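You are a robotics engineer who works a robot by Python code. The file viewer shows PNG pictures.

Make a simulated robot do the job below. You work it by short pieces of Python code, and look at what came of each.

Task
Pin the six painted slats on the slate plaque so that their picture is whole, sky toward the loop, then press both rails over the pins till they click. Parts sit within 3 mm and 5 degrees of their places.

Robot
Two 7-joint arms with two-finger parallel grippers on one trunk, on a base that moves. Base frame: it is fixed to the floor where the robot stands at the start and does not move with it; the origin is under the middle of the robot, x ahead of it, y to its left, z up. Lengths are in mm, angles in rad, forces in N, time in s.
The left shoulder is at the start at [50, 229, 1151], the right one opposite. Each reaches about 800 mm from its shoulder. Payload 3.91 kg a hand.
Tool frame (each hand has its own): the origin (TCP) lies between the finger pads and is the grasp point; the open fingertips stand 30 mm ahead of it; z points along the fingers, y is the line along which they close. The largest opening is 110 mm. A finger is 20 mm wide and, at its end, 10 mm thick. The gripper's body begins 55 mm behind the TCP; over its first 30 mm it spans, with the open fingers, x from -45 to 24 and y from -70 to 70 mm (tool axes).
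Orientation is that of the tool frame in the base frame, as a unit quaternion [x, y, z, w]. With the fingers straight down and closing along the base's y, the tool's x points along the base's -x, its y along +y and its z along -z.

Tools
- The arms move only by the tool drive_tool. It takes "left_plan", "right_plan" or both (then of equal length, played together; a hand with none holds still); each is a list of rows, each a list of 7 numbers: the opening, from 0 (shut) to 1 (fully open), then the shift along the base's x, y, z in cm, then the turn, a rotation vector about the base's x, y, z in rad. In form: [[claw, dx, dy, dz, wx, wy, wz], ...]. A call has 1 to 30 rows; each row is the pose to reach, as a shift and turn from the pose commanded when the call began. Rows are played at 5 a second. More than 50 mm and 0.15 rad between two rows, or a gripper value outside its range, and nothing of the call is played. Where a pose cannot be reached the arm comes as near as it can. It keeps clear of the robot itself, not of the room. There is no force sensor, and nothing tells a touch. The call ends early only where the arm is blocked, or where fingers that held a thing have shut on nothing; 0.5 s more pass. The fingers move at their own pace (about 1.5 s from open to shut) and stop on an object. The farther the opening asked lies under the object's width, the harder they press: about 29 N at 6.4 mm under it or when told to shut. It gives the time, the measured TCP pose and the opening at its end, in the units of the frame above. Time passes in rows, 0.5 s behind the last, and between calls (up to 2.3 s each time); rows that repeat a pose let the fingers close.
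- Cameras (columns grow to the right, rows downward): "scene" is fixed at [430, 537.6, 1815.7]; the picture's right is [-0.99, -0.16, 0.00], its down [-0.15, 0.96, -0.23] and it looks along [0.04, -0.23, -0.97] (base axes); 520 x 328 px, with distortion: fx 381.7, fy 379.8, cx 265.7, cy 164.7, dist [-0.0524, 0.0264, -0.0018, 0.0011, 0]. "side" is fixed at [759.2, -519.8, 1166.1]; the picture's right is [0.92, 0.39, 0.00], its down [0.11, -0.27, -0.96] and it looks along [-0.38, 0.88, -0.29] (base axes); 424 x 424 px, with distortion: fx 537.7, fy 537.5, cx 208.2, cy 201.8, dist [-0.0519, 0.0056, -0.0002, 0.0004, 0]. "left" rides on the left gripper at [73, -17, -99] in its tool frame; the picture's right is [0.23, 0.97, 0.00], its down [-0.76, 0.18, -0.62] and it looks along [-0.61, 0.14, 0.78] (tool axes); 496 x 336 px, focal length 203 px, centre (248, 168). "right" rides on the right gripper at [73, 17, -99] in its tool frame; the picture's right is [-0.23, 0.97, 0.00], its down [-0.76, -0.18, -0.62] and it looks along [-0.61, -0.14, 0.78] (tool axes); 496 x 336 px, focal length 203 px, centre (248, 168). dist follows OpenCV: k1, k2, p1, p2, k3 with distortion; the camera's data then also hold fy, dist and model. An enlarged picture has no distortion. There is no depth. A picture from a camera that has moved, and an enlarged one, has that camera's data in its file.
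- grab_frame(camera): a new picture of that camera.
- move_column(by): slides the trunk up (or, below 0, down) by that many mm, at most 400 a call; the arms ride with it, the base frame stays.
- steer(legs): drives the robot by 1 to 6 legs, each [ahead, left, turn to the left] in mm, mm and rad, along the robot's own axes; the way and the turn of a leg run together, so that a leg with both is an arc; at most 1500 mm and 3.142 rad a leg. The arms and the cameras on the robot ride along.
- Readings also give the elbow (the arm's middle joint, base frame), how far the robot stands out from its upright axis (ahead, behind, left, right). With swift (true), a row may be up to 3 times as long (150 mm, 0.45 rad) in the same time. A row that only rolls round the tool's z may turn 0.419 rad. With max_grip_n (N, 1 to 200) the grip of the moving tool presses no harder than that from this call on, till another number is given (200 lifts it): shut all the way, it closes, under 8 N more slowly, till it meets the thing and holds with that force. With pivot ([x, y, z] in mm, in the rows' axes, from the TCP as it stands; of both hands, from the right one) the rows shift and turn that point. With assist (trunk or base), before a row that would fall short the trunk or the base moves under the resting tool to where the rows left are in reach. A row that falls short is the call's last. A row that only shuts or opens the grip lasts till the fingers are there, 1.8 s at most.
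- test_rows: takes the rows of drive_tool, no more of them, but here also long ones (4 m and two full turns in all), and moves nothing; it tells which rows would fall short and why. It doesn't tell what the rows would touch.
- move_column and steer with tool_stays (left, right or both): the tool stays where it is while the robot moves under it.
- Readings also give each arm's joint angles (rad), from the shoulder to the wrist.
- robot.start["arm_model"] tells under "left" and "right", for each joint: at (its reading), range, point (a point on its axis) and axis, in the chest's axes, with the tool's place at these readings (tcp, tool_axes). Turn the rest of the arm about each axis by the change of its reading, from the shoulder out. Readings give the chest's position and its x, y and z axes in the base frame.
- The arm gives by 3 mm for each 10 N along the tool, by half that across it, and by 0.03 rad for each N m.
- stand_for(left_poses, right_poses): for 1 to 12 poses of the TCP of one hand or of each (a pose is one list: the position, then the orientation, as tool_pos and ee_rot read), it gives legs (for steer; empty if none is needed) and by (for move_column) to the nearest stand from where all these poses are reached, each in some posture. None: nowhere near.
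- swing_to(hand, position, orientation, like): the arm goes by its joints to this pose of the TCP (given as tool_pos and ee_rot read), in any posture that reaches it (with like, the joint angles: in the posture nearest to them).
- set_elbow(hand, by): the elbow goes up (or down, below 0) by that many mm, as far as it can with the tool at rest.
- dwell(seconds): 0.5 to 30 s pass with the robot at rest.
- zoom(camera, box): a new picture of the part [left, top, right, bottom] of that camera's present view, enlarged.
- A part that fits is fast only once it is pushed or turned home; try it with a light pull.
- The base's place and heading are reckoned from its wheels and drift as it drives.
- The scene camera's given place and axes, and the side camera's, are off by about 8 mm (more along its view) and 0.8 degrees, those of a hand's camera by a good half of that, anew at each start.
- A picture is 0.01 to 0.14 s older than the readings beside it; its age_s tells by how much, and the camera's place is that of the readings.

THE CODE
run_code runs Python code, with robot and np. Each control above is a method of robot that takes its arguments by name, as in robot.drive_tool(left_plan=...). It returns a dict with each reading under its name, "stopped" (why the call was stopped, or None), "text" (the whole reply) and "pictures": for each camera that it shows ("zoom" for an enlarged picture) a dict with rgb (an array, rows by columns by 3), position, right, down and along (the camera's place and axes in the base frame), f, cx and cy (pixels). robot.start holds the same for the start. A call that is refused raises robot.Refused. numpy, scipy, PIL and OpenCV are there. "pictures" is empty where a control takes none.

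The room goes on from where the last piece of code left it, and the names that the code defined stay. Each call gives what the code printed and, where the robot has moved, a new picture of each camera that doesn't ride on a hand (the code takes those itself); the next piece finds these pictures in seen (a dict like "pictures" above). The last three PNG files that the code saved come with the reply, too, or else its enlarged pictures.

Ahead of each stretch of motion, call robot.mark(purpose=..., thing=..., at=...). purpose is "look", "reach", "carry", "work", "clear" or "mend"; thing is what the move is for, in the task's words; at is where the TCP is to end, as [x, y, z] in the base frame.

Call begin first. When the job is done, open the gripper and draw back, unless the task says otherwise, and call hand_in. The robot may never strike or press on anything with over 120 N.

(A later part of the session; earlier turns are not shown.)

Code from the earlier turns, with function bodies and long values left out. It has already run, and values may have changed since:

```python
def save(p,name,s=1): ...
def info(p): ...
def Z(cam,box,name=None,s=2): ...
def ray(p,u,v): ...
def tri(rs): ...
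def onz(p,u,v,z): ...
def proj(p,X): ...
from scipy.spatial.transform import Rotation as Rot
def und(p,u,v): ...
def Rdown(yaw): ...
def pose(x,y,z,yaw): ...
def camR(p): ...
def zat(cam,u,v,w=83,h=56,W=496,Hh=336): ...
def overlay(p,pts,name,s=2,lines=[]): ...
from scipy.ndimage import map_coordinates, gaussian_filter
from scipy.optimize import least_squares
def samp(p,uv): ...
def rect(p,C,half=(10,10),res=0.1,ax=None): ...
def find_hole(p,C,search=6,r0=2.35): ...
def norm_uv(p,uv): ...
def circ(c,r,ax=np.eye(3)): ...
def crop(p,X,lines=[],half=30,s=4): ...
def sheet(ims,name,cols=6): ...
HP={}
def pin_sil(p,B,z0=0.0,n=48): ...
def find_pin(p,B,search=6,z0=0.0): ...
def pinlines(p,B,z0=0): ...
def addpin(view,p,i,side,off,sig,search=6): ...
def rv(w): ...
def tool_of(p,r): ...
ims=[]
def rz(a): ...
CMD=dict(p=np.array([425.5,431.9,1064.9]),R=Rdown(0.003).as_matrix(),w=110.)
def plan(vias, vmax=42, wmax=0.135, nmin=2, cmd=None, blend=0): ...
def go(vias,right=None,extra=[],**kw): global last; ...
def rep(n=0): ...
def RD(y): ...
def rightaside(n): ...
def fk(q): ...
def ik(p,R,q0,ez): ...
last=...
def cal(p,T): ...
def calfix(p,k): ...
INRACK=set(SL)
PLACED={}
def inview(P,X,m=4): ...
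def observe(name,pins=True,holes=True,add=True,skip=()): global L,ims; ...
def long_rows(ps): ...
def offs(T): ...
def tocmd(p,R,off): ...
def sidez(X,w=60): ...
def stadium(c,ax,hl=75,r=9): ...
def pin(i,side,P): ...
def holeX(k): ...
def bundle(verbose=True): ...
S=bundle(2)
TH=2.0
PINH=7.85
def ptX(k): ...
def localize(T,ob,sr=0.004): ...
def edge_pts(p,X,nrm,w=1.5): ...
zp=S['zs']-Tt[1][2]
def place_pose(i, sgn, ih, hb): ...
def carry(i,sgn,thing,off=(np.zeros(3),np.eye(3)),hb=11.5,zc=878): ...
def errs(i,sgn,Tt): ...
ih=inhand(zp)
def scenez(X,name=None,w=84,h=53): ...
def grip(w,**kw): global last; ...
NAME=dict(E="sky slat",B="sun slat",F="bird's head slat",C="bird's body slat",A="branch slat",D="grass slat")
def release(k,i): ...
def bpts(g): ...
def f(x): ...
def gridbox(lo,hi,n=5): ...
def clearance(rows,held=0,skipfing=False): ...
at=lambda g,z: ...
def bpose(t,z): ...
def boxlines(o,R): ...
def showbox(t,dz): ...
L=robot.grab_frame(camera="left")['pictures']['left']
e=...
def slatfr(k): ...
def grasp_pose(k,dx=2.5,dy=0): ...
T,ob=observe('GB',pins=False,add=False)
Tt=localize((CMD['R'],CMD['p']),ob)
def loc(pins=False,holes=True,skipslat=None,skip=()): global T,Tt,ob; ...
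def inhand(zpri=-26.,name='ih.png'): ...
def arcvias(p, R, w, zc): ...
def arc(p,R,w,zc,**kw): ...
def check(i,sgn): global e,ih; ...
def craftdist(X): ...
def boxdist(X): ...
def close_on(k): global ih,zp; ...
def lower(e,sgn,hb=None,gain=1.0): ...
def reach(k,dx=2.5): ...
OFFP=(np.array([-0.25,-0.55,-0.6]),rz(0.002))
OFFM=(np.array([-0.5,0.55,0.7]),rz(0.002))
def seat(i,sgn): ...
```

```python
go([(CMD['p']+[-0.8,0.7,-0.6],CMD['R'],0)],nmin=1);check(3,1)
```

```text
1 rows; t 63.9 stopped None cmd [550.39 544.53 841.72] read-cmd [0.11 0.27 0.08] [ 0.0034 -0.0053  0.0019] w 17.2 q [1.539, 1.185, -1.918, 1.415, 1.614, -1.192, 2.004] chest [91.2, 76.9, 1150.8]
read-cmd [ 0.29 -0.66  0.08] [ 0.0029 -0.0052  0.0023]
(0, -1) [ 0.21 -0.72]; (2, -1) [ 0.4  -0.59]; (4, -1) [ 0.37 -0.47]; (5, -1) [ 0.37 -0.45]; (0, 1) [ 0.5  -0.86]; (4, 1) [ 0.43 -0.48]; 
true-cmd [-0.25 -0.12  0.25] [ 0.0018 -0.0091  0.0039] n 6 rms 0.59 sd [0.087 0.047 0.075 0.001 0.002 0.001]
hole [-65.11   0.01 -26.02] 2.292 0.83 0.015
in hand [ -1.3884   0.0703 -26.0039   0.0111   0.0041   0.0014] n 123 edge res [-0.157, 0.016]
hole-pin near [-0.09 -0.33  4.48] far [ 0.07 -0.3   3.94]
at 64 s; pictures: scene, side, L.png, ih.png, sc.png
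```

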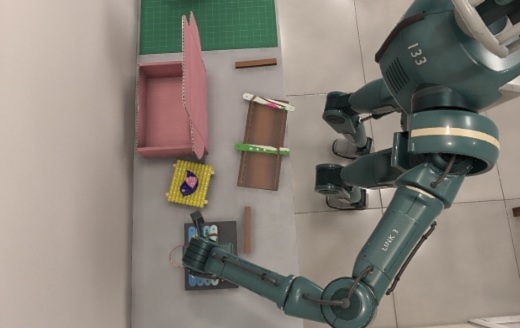

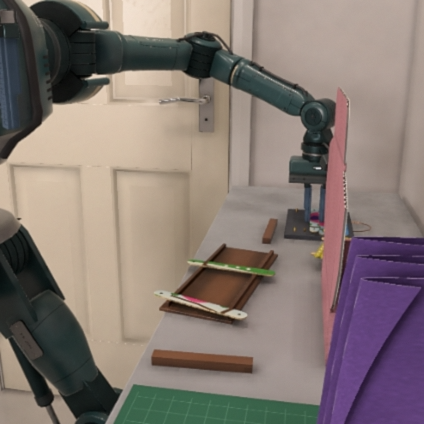

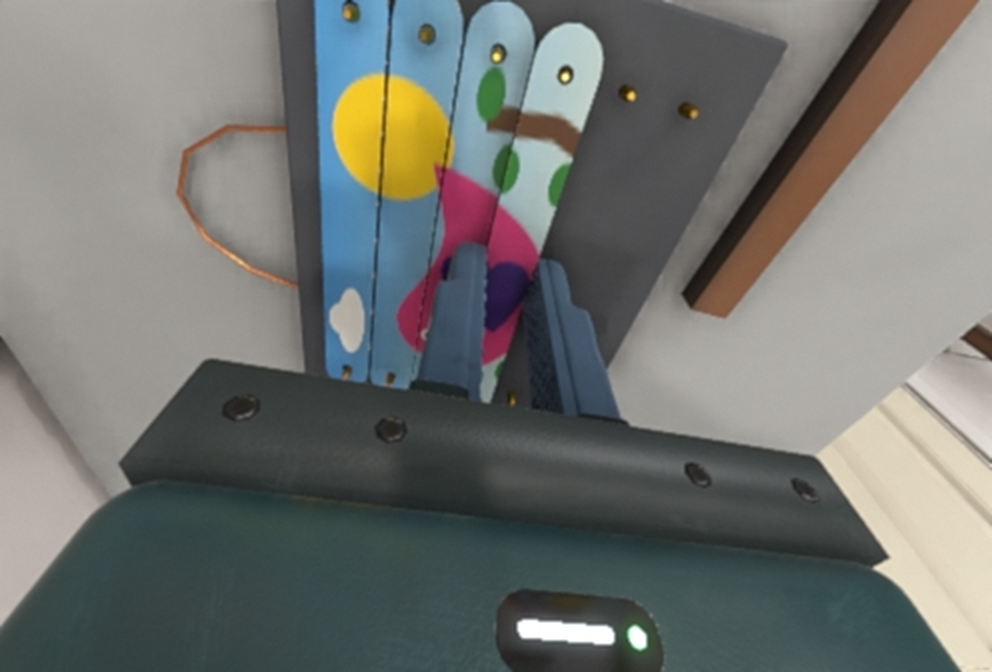

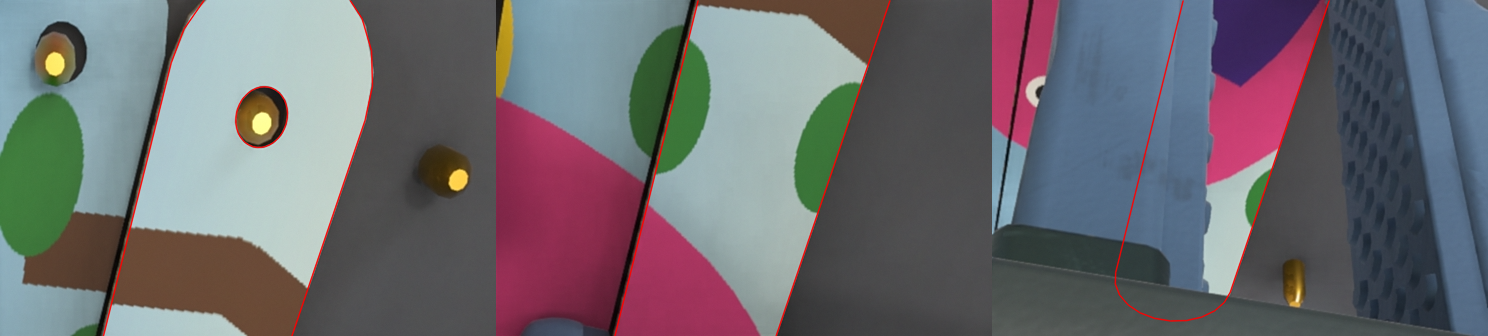

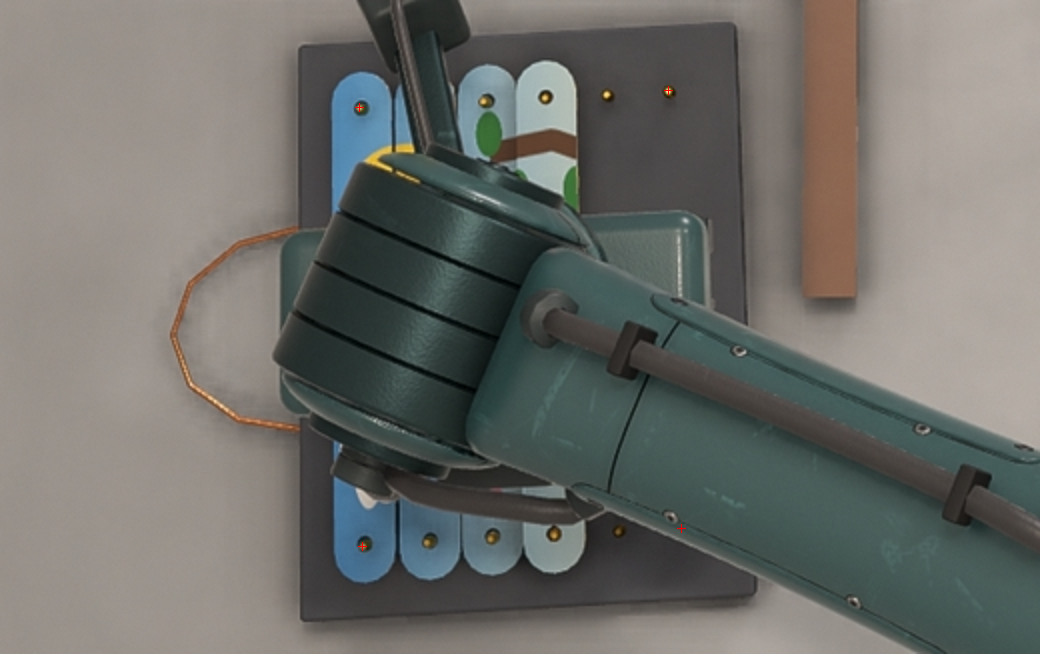

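```python
release('C',3);reach('A')
```

```text
1 rows; t 64.5 stopped None cmd [550.39 544.53 841.72] read-cmd [-0.29 -0.13  0.18] [0.0013 0.0016 0.0032] w 29.9 q [1.538, 1.18, -1.916, 1.408, 1.621, -1.201, 2.0] chest [90.9, 76.8, 1150.9]
bow 60 box clearance [108.  87.  73.  71.  71.  69.  61.  57.  63.  75.  87.  99. 113. 119. 112. 101.  99.]
17 rows; t 68.4 stopped None cmd [482.39 110.63 841.19] read-cmd [1.01 0.57 0.21] [-0.0019  0.0021  0.0059] w 30.2 q [1.51, 0.346, -1.888, 1.792, 1.438, -1.253, 1.36] chest [91.2, 77.1, 1150.4]
read-cmd [ 0.5   0.98 -0.62] [-0.0018  0.0027  0.0034]
Af [-0.77 -1.67]; An [ 0.04 -1.82]; Df [-0.91 -2.61]; 
true-cmd [0.35 2.67 0.03] [-0.0016  0.0001  0.0025] n 3 rms 0.13 sd [0.065 0.053 0.224 0.001 0.003 0.   ]
tool in slat frame [ 2.54  2.69 26.33] [-0.0016  0.0001  0.0025]
at 68 s; pictures: scene, side, L.png, sc.png, sd.png
```

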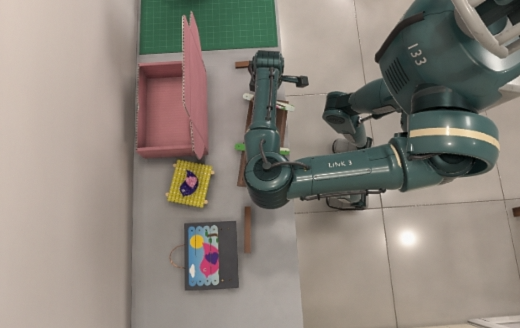

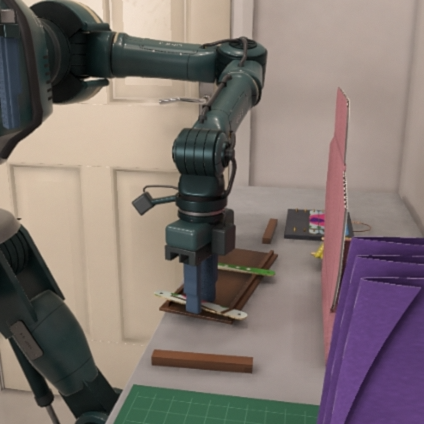

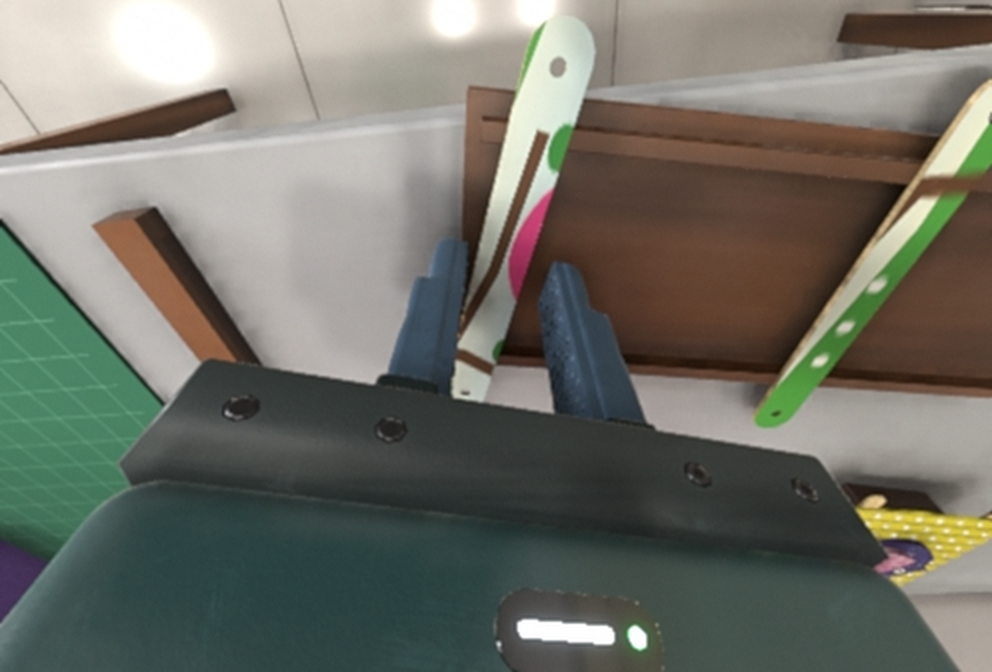

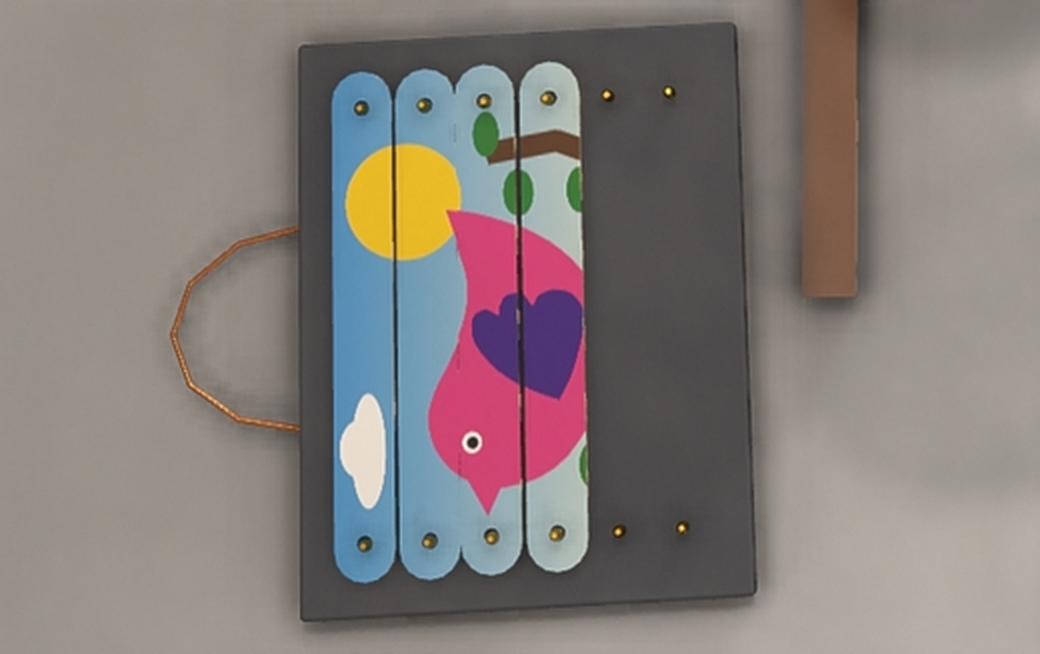

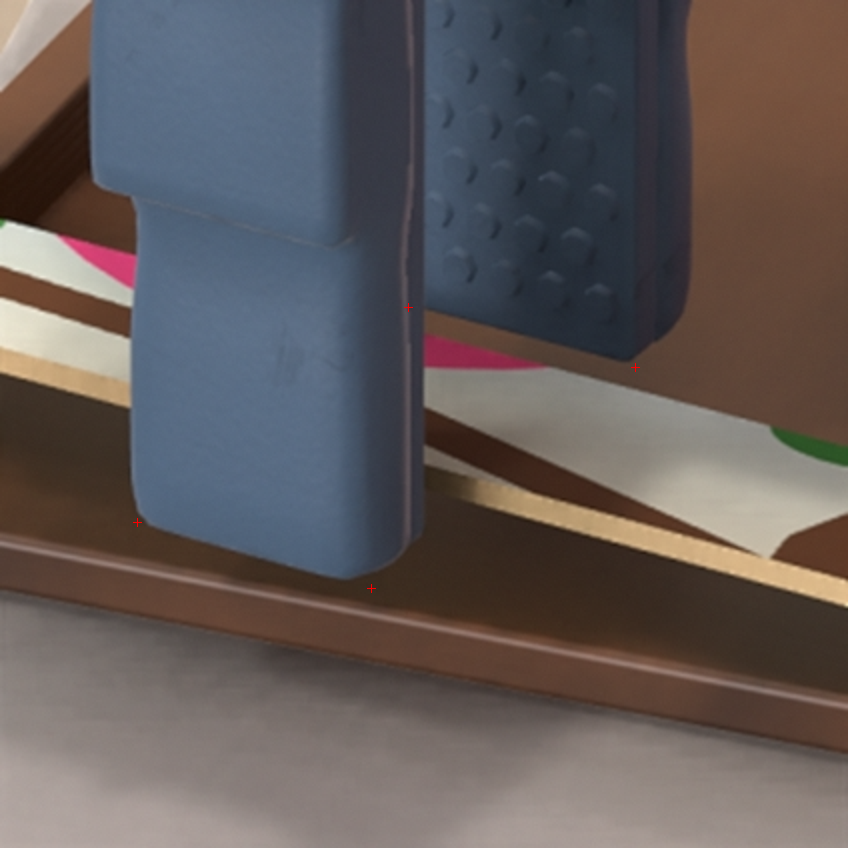

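```python
def close_on(k):
    global zp,ih
    c,R=slatfr(k);q=R.T@(Tt[1]-c);d=np.zeros(3)
    if abs(q[2]-26)>0.6: d[2]=26-q[2]
    if abs(q[1])>3: d-=R[:,1]*q[1]
    if d.any(): go([(CMD['p']+d,CMD['R'],CMD['w']-4)],nmin=1,extra=[0],max_grip_n=15)
    else: grip(0,max_grip_n=15)
    INRACK.discard(k);zprev=Tt[1][2]+d[2];loc(pins=True)
    zp=S['zs']-(Tt[1][2] if sum(o[1][0]!='pin' for o in ob)>=1 and len(ob)>=3 else zprev);print('zp',zp,S['zs']-zprev);ih=inhand(zp)
    assert 16<last['left_width']<18.5 and abs(ih[5])<0.02
close_on('A');carry(4,-1,NAME['A'],OFFM,hb=11.8);check(4,-1)
```

```text
1 rows; t 69.3 stopped None cmd [482.39 110.63 841.19] read-cmd [ 0.31  1.57 -0.29] [-0.0019  0.0021  0.0059] w 17.2 q [1.51, 0.347, -1.888, 1.794, 1.436, -1.253, 1.36] chest [91.3, 77.1, 1150.3]
read-cmd [-0.    1.47 -0.32] [-0.0016  0.0027  0.0037]
Df [-0.12 -1.74]; 
true-cmd [-0.67  2.15  0.25] [-0.0003  0.0012  0.0045] n 1 rms 0.01 sd [1.453 1.529 1.169 0.004 0.004 0.008]
zp -26.331950072011523 -26.331950072011523
hole [-65.72  -0.25 -26.33] 2.308 0.96 0.008
in hand [ -1.991    0.0427 -26.3215   0.0065   0.0024   0.005 ] n 125 edge res [-0.131, 0.005]
bow 45 box clearance [93. 94. 91. 79. 68. 58. 56. 60. 75. 81. 82. 80. 83.]
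13 rows; t 72.5 stopped None cmd [533.19 536.91 849.18] read-cmd [ 1.51 -0.31  2.92] [-0.0018  0.0041  0.0022] w 17.1 q [1.63, 1.234, -1.993, 1.515, 1.614, -1.208, -1.093] chest [89.9, 77.1, 1149.4]
read-cmd [1.86 0.54 2.78] [-0.0014  0.0028  0.0027]
(3, -1) [0.99 0.74]; (0, 1) [1.16 0.43]; (2, 1) [1.23 0.44]; (3, 1) [0.9  0.55]; (5, 1) [1.36 0.61]; 
true-cmd [ 0.73 -0.01  3.19] [-0.0008  0.0053  0.0042] n 5 rms 1.68 sd [0.159 0.08  0.208 0.002 0.004 0.001]
hole [-65.68  -0.21 -26.33] 2.286 0.98 0.009
in hand [ -1.9575   0.0188 -26.3226   0.0031   0.0022   0.0043] n 125 edge res [-0.126, 0.003]
hole-pin near [ 0.96 -0.64 14.45] far [ 1.16 -0.6  14.13]
at 72 s; pictures: scene, side, L.png, ih.png, sc.png
```

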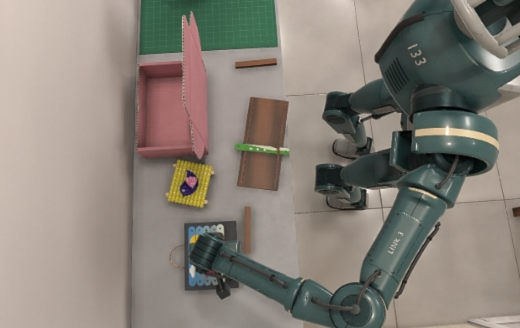

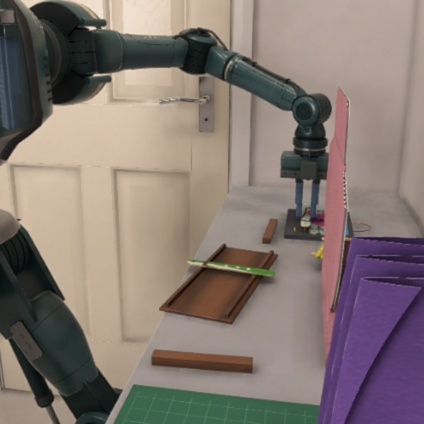

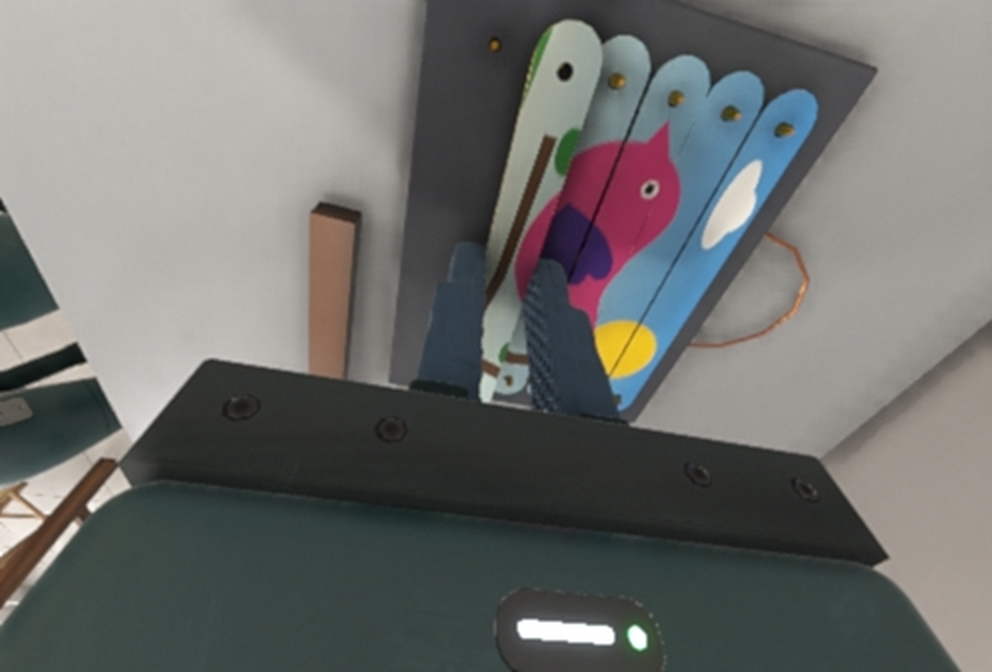

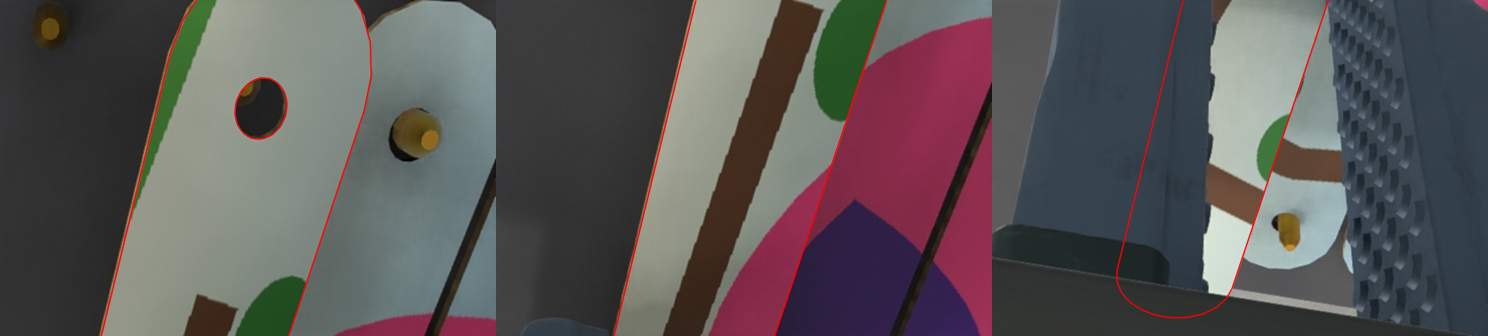

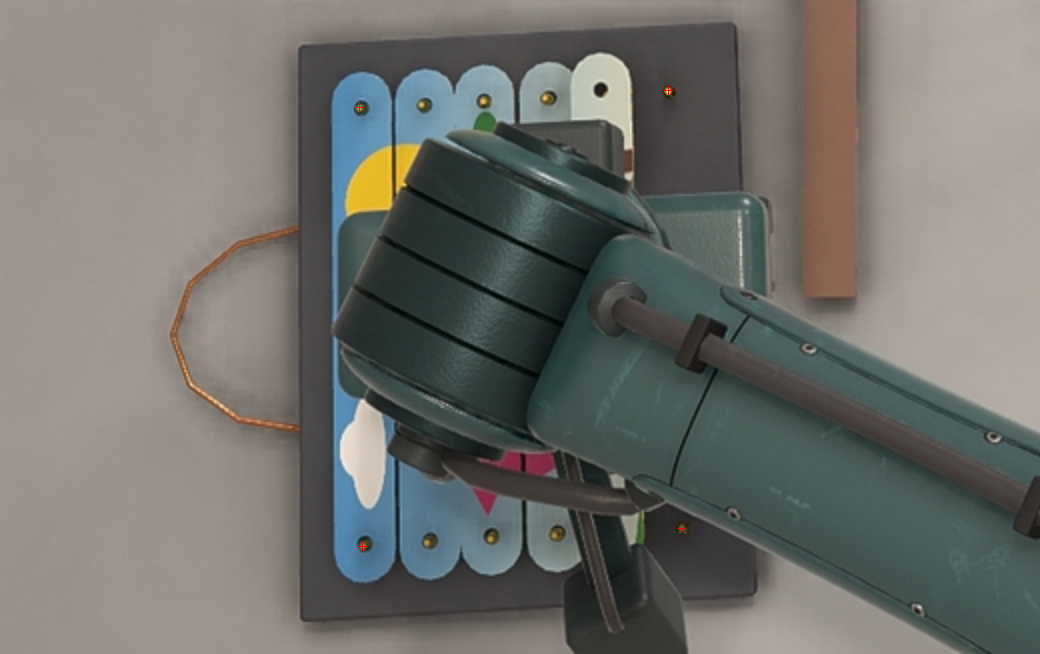

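```python
lower(e,-1,10.6,0.7);check(4,-1)
if np.linalg.norm(e[:,:2],axis=1).max()<=1.05:
    lower(e,-1,None,0.75);check(4,-1)
```

```text
corr [-0.74  0.43 -3.69] -0.0016
3 rows; t 73.2 stopped None cmd [532.45 537.34 845.49] read-cmd [0.45 0.56 1.41] [-0.0018  0.0041  0.0038] w 17.1 q [1.618, 1.232, -1.993, 1.515, 1.611, -1.196, -1.091] chest [89.9, 77.2, 1149.4]
read-cmd [0.98 0.98 1.37] [0.0002 0.0027 0.0032]
(0, -1) [-0.24  2.15]; (3, -1) [-0.14  2.27]; (0, 1) [0.15 1.46]; (2, 1) [0.33 1.56]; (3, 1) [0.04 1.66]; (5, 1) [0.57 1.72]; 
true-cmd [ 0.57 -0.62  2.16] [-0.0008  0.0038  0.005 ] n 6 rms 1.62 sd [0.094 0.062 0.173 0.001 0.003 0.001]
hole [-65.68  -0.2  -26.33] 2.284 0.97 0.009
in hand [ -1.9571   0.0265 -26.3217   0.0046   0.003    0.0043] n 125 edge res [-0.131, 0.011]
hole-pin near [ 0.17 -0.8   9.76] far [ 0.25 -0.78  9.38]
corr [-0.16  0.59 -5.6 ] -0.0007
3 rows; t 74.4 stopped None cmd [532.29 537.93 839.88] read-cmd [ 0.81 -0.33  1.82] [ 0.0003 -0.0028  0.0016] w 17.1 q [1.602, 1.229, -1.993, 1.506, 1.609, -1.176, -1.1] chest [89.5, 76.9, 1149.5]
read-cmd [1.02 0.35 1.52] [ 0.0007 -0.0027  0.0015]
(3, -1) [-0.2   0.43]; (0, 1) [ 0.22 -0.15]; (2, 1) [ 0.33 -0.03]; (3, 1) [0.01 0.08]; (5, 1) [0.49 0.19]; 
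true-cmd [0.81 0.29 2.1 ] [0.0006 0.0001 0.0046] n 5 rms 1.72 sd [0.103 0.06  0.179 0.001 0.003 0.001]
hole [-65.63  -0.23 -26.33] 2.319 0.89 0.037
in hand [ -1.9124   0.0228 -26.3232   0.0079   0.0034   0.0043] n 125 edge res [-0.095, 0.006]
hole-pin near [0.44 0.72 4.17] far [0.4  0.71 3.66]
at 74 s; pictures: scene, side, L.png, ih.png, sc.png
```

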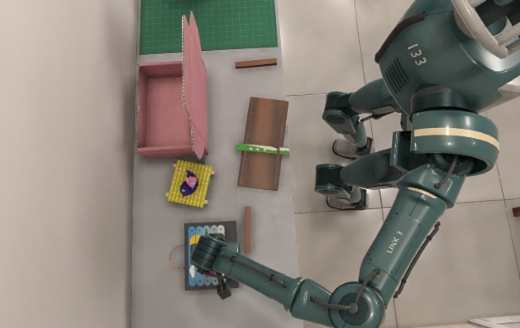

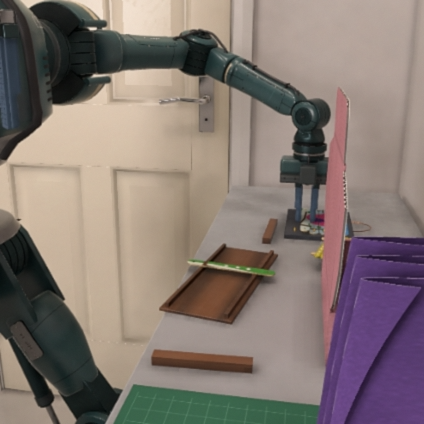

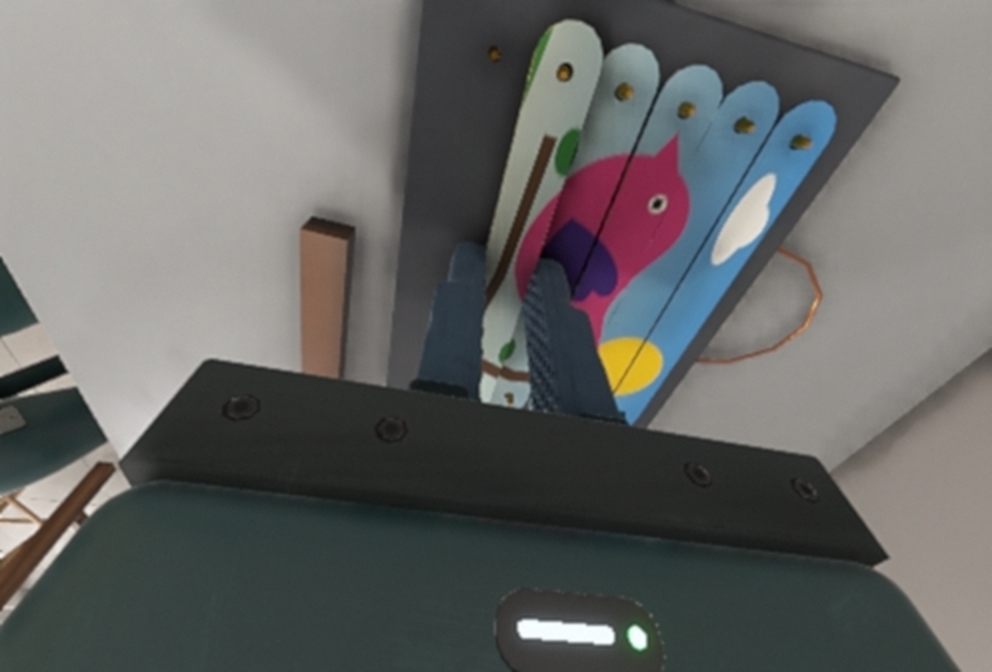

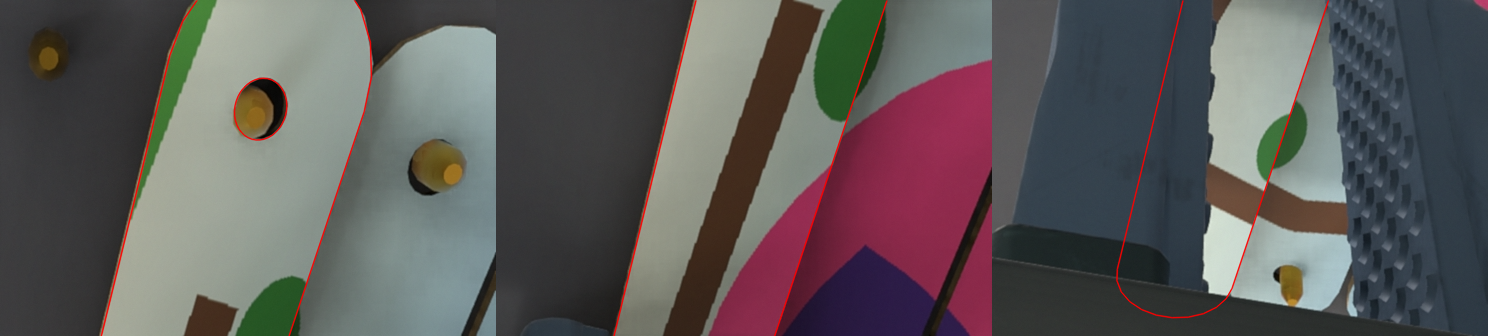

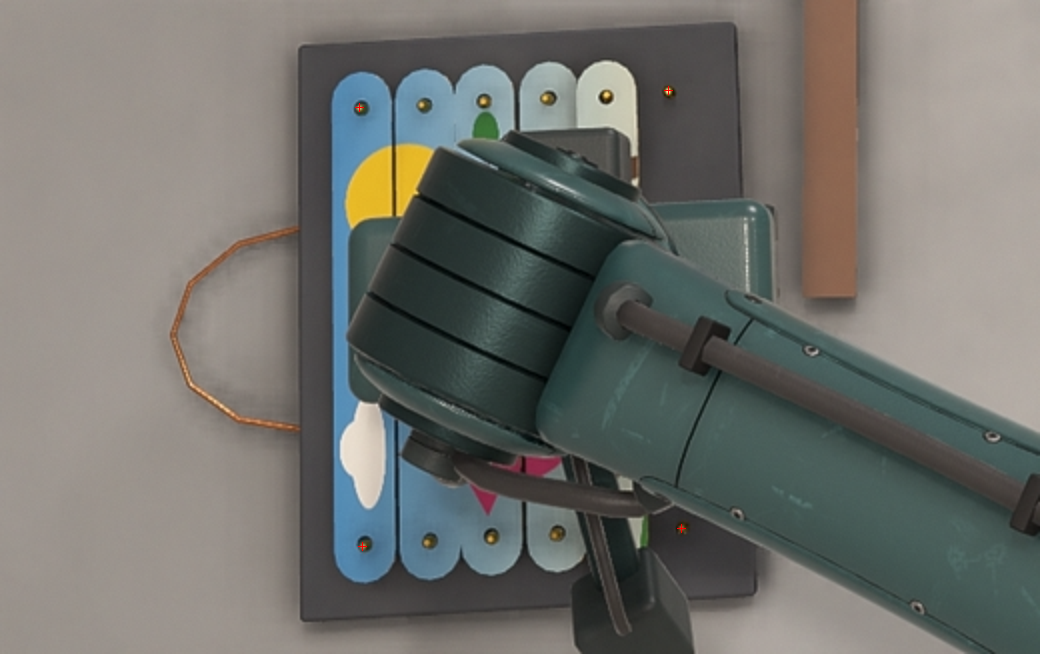

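```python
def find_tip(p,X):
    c=np.array(X,float);th=np.linspace(0,2*np.pi,36,endpoint=False);D=np.stack([np.cos(th),np.sin(th),0*th],-1)
    g=np.arange(-0.7,0.71,0.07);C=c+np.stack(np.meshgrid(g,g,[0]),-1).reshape(-1,1,3)
    ins=np.concatenate([samp(p,proj(p,C+D*r_)) for r_ in(0.3,0.62)],1);out=samp(p,proj(p,C+D*1.05));m=ins.mean(1,keepdims=True)
    sc=np.minimum(np.linalg.norm(out-m,axis=-1),60).mean(1)-2*np.linalg.norm(ins-m,axis=-1).mean(1);c=C[sc.argmax(),0]
    rs=np.arange(0.45,1.25,0.02)
    for it in range(2):
        Sx=samp(p,proj(p,c+D[:,None]*rs[None,:,None]));d=np.linalg.norm(Sx-samp(p,proj(p,c+D*0.3)).mean(0),axis=-1)
        pts=(c+D*rs[np.gradient(gaussian_filter(d,(0,2)),axis=1).argmax(1)][:,None])[:,:2]
        s=least_squares(lambda q:np.hypot(*(pts-q[:2]).T)-q[2],[c[0],c[1],0.85],loss='soft_l1',f_scale=0.03);c[:2]=s.x[:2]
    return c,s.x[2],sc.max(),np.median(abs(s.fun))
def ptX(k): return pin(k[1],k[2],S['PL'])+[0,0,4 if len(k)==3 else PINH] if k[0]=='pin' else holeX(k)
def observe(name,pins=True,holes=True,add=False,skip=()):
    global L,ims
    L=robot.grab_frame(camera="left")['pictures']['left'];T=tool_of(L,last);P=cal(L,T);ims=[];ob=[]
    for k in HP:
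        X=holeX(k)
        if holes and k[0] in INRACK and inview(P,X):
            p=cal(zat('left',*proj(P,X)),T);cc,rr,sc,e=find_hole(p,X,3)
            ok=sc>0.3 and e<0.06 and abs(rr-2.28)<0.12
            if ok: print(k,(cc-X)[:2].round(2),end='; ');ob.append((name,k,norm_uv(p,proj(p,cc)),3e-4));ims.append(crop(p,cc,[circ(cc,rr)],40,2))
    for side in(-1,1):
        for i in range(6):
            X=pin(i,side,S['PL'])
            if pins and (i,side) not in skip and inview(P,X+[0,0,8],3):
                z0=TH if i in PLACED else 0
                p=cal(zat('left',*proj(P,X+[0,0,4])),T);B,sc,dr,e=find_pin(p,X,3.5,z0)
                if sc<0.6: continue
                c,rr,st,et=find_tip(p,B+[0,0,PINH])
                if st>5 and et<0.045 and abs(rr-0.85)<0.12:
                    print('tip',(i,side),(c-X)[:2].round(2),end='; ');ob.append((name,('pin',i,side,'t'),norm_uv(p,proj(p,c)),4e-4));ims.append(crop(p,c,[circ(c,rr)],20,4))
                elif sc>0.75 and e<0.1 and abs(dr)<0.15:
                    print((i,side),(B-X)[:2].round(2),end='; ');ob.append((name,('pin',i,side),norm_uv(p,proj(p,B+[0,0,4])),1e-3 if z0 else 5e-4));ims.append(crop(p,B+[0,0,4],pinlines(p,B,z0),40,2))
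    print()
    if ims: sheet(ims,'s.png')
    save(L,'L.png',2);return T,ob
loc(pins=True,holes=False);errs(4,-1,Tt)
def release(k,i):
    robot.mark(purpose="clear",thing=NAME[k],at=CMD['p'].tolist());CMD['w']=30;go([(CMD['p']+[0,0,1.5],CMD['R'],30)],nmin=2);PLACED[i]=k
release('A',4);reach('D')
```

```text
(3, -1) [-0.2   0.43]; tip (0, 1) [ 0.27 -0.12]; tip (1, 1) [ 0.29 -0.05]; tip (2, 1) [0.34 0.02]; tip (3, 1) [0.4  0.09]; tip (4, 1) [0.45 0.17]; tip (5, 1) [0.49 0.24]; 
true-cmd [0.72 0.25 1.96] [ 0.0004 -0.0025  0.0047] n 7 rms 0.18 sd [0.054 0.047 0.172 0.002 0.002 0.   ]
hole-pin near [0.4  0.67 3.97] far [0.38 0.66 3.56]
2 rows; t 75.2 stopped None cmd [532.29 537.93 841.38] read-cmd [ 0.51 -0.03  1.52] [ 0.0003 -0.0028  0.0016] w 30.4 q [1.604, 1.234, -1.993, 1.513, 1.604, -1.176, -1.096] chest [89.8, 77.0, 1149.4]
bow 0 box clearance [135. 126. 109.  95.  80.  66.  56.  53.  53.  57.  62.  73.  82.]
13 rows; t 78.3 stopped None cmd [478.61 247.84 841.19] read-cmd [ 0.79  1.36 -1.29] [-0.0019 -0.0021  0.0017] w 30.4 q [1.555, 0.768, -1.969, 1.993, 1.382, -1.201, 1.319] chest [91.0, 77.1, 1151.6]
Dn [-0.14 -0.93]; (4, -1) [-0.26 -2.36]; (5, -1) [-0.01 -1.97]; (0, 1) [-0.19 -3.41]; 
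true-cmd [ 0.84  1.99 -1.03] [-0.0014 -0.0022  0.0032] n 4 rms 0.29 sd [0.094 0.075 0.428 0.002 0.004 0.   ]
tool in slat frame [ 3.45  1.93 25.27] [-0.0014 -0.0022  0.0032]
at 78 s; pictures: scene, side, L.png, sc.png, sd.png
```

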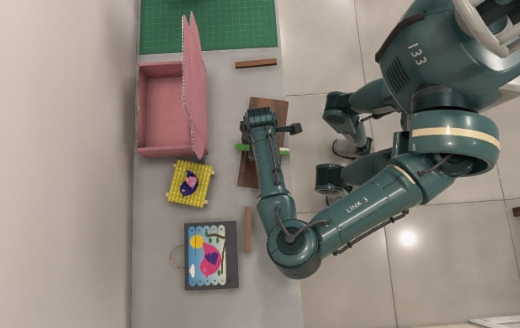

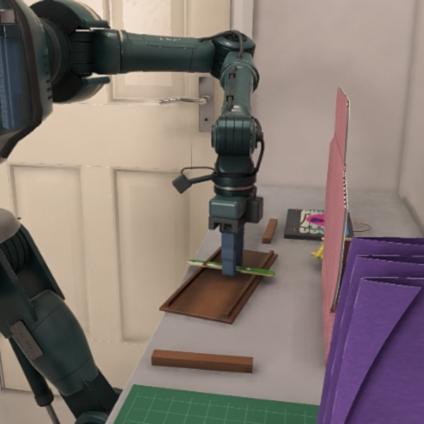

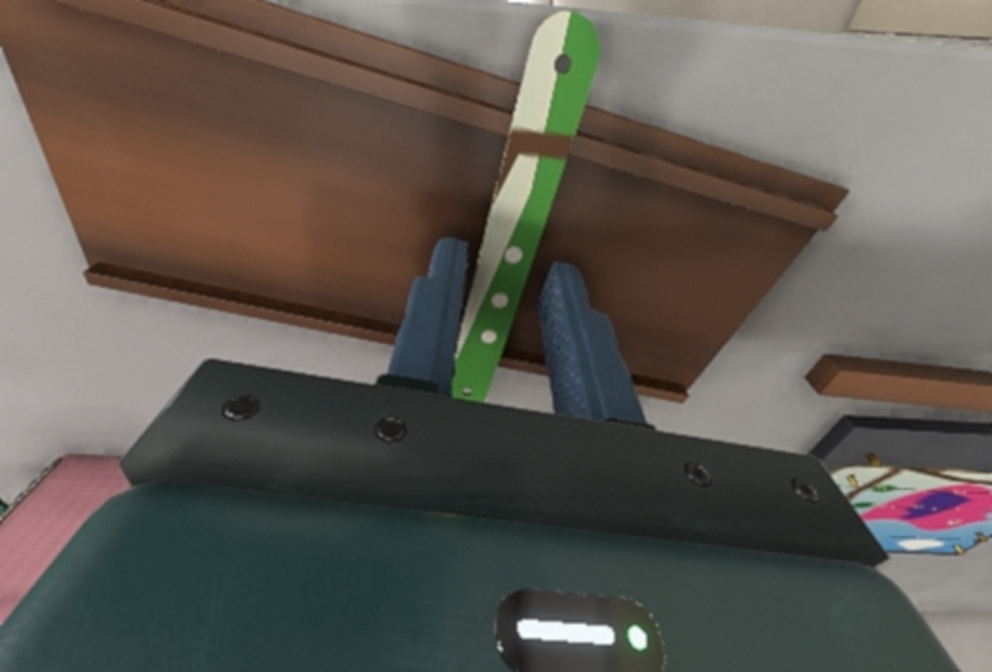

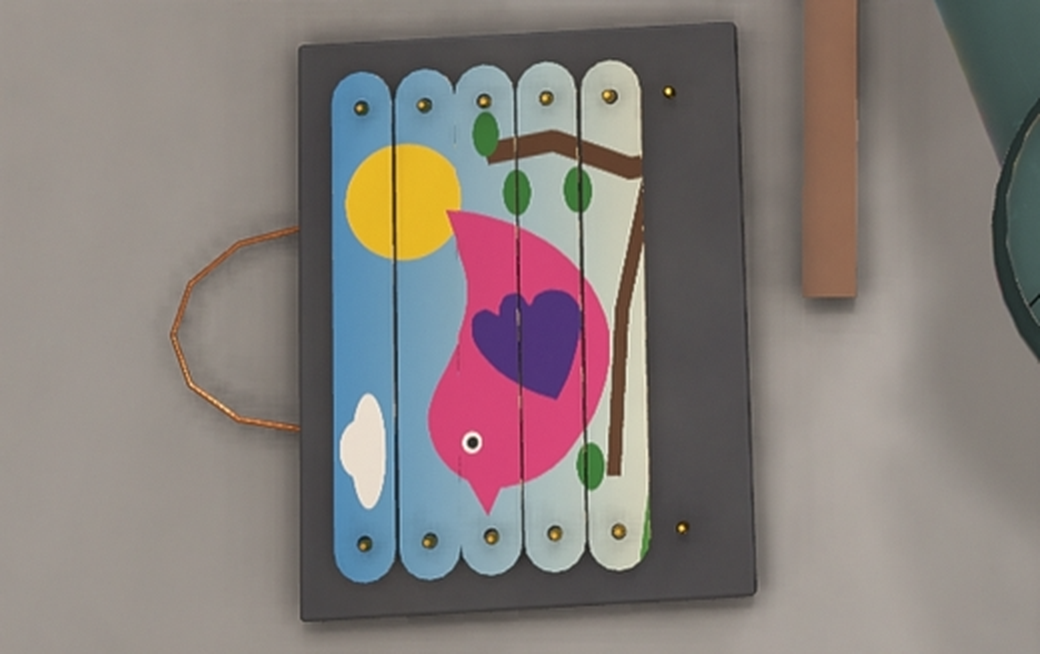

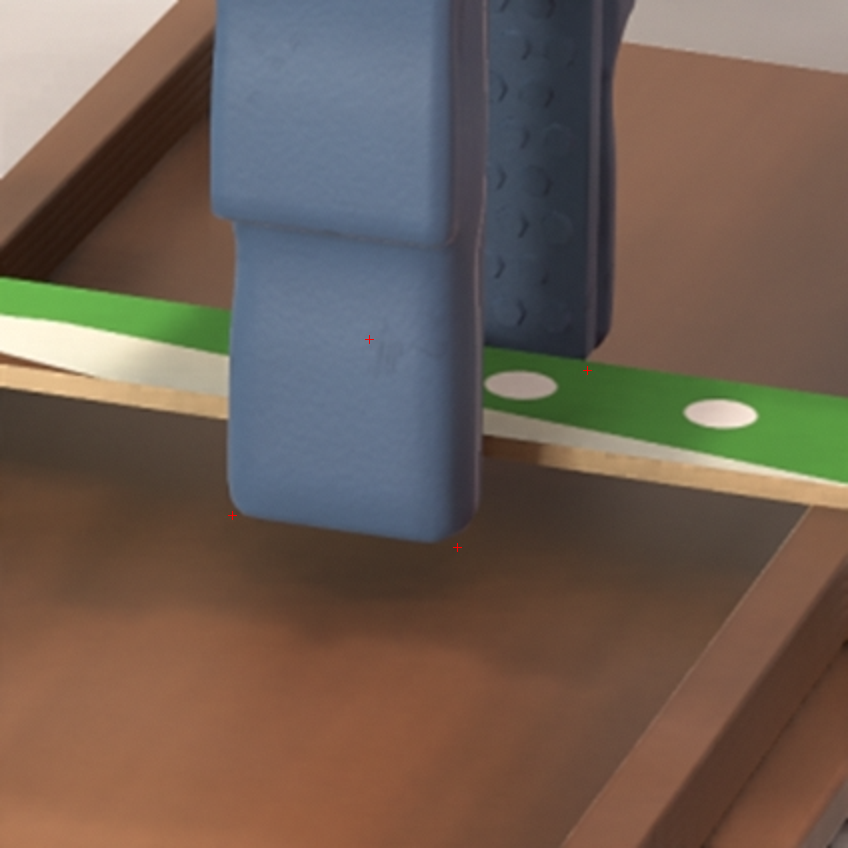

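```python
zp=S['zs']-Tt[1][2];grip(0,max_grip_n=15);INRACK.discard('D')
L=robot.grab_frame(camera="left")['pictures']['left'];ih=inhand(zp)
assert 16<last['left_width']<18.5 and abs(ih[5])<0.02 and abs(ih[0]+3.4)<1.5
carry(5,1,NAME['D'],(np.array([-0.4,0.1,0.2]),rz(0.003)),hb=11.5);check(5,1)
```

```text
1 rows; t 79.2 stopped None cmd [478.61 247.84 841.19] read-cmd [ 0.59  1.16 -1.39] [-0.0019 -0.0021 -0.0003] w 17.3 q [1.555, 0.768, -1.969, 1.993, 1.382, -1.201, 1.319] chest [91.0, 77.1, 1151.6]
hole [-66.56   0.09 -25.27] 2.317 0.37 0.01
in hand [ -2.8346   0.0341 -25.2557   0.0074   0.0036  -0.0002] n 125 edge res [-0.127, 0.015]
bow 30 box clearance [ 65.  65.  68.  65.  65.  58.  54.  56.  72.  83.  87.  95.  94.  95. 100. 100.]
16 rows; t 82.9 stopped None cmd [513.86 538.11 848.31] read-cmd [1.04 1.59 0.59] [ 0.0041  0.0019 -0.0048] w 17.1 q [1.59, 1.295, -1.951, 1.59, 1.566, -1.211, 2.07] chest [89.5, 77.4, 1150.1]
tip (3, -1) [0.28 0.54]; tip (4, -1) [0.21 0.56]; tip (0, 1) [0.65 0.98]; tip (1, 1) [0.57 0.98]; tip (2, 1) [0.5 1. ]; tip (3, 1) [0.42 1.02]; 
true-cmd [ 1.03  0.39 -0.24] [ 0.0027  0.0028 -0.0027] n 6 rms 0.11 sd [0.071 0.064 0.206 0.002 0.002 0.   ]
hole [-66.58   0.09 -25.27] 2.279 0.56 0.024
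in hand [ -2.8501   0.041  -25.2623   0.005    0.0017  -0.0007] n 126 edge res [0.014, 0.003]
hole-pin near [ 0.94  0.25 10.95] far [ 1.71  0.42 11.14]
at 83 s; pictures: scene, side, L.png, ih.png, sc.png
```

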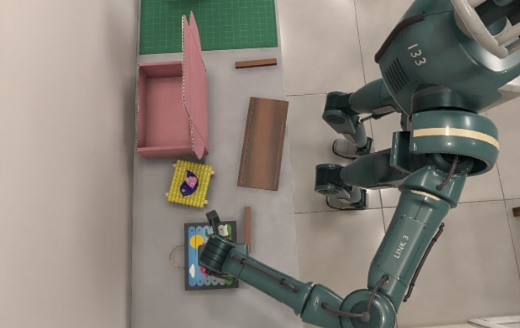

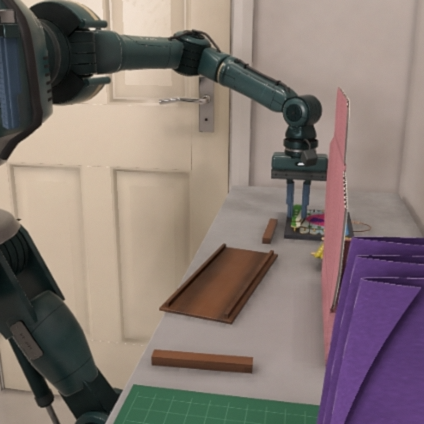

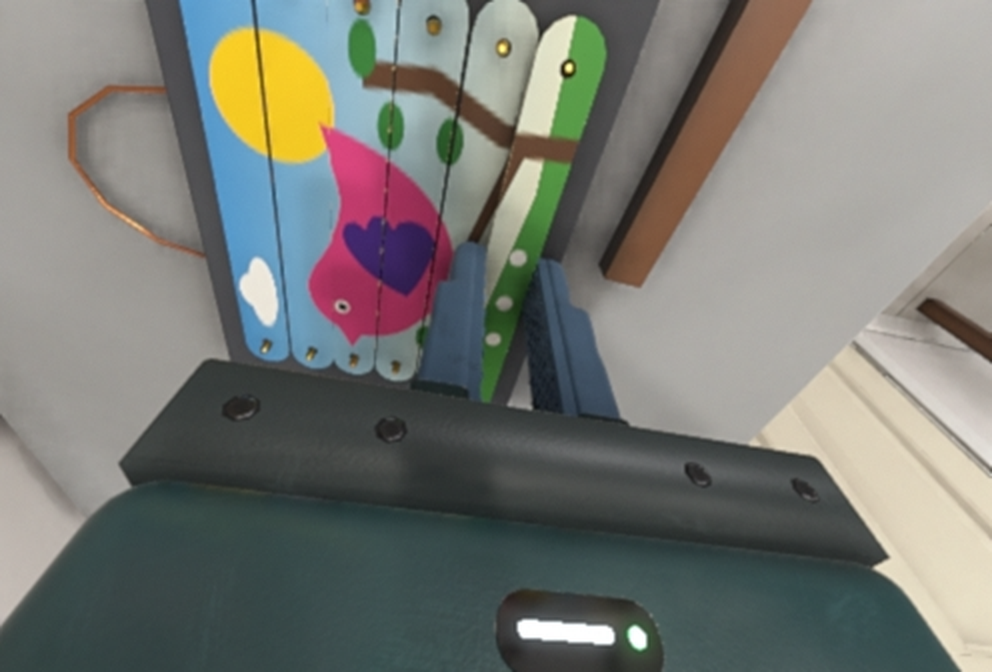

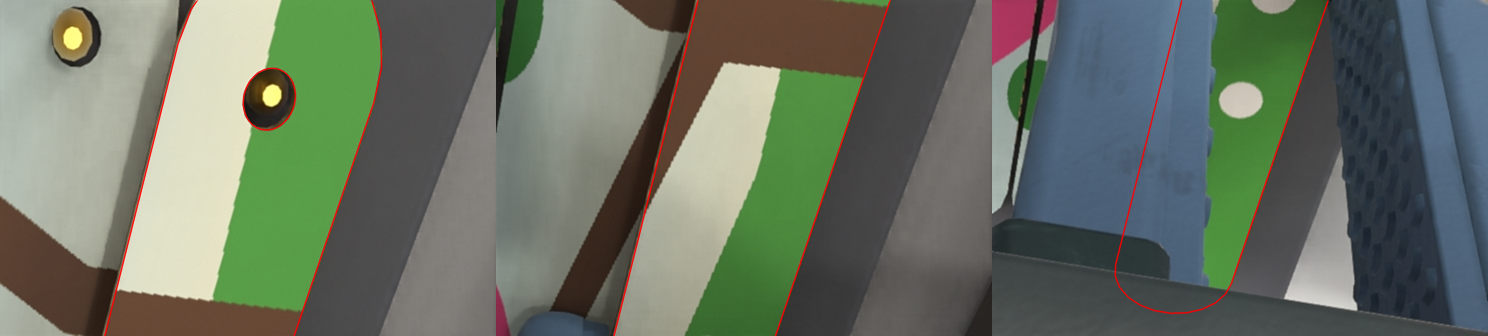

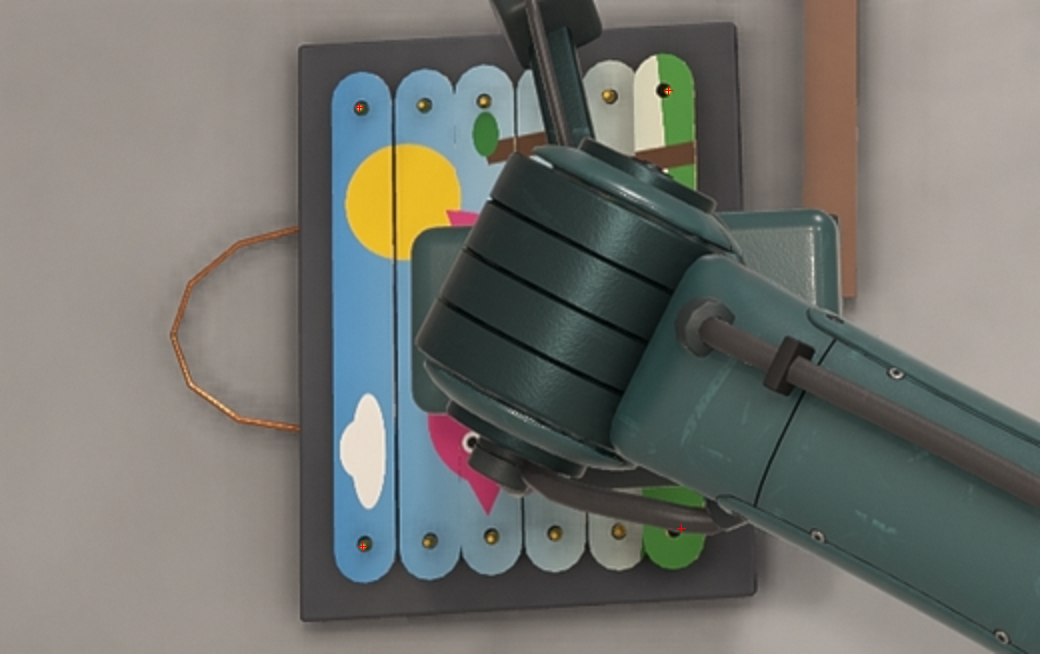

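```python
seat(5,1)
```

```text
corr [-0.93 -0.23 -1.44] 0.0062
2 rows; t 83.5 stopped None cmd [512.93 537.87 846.87] read-cmd [ 1.27 -0.27  0.63] [ 0.0041  0.0019 -0.0026] w 17.1 q [1.588, 1.295, -1.951, 1.593, 1.564, -1.208, 2.084] chest [89.6, 77.4, 1150.0]
tip (2, -1) [0.12 0.02]; tip (3, -1) [0.1  0.05]; tip (4, -1) [0.08 0.09]; (0, 1) [0.51 0.08]; tip (1, 1) [0.46 0.37]; tip (2, 1) [0.41 0.38]; tip (3, 1) [0.35 0.4 ]; 
true-cmd [ 1.68 -0.62  0.38] [ 0.0034  0.0005 -0.0002] n 7 rms 0.25 sd [0.081 0.045 0.169 0.001 0.003 0.   ]
hole [-66.59   0.08 -25.27] 2.275 0.56 0.029
in hand [ -2.8581   0.0343 -25.2629   0.005    0.0017  -0.0007] n 126 edge res [0.029, 0.009]
hole-pin near [ 1.3  -0.86 10.11] far [ 0.98 -0.93 10.33]
at 84 s; pictures: scene, side, L.png, ih.png, sc.png
```

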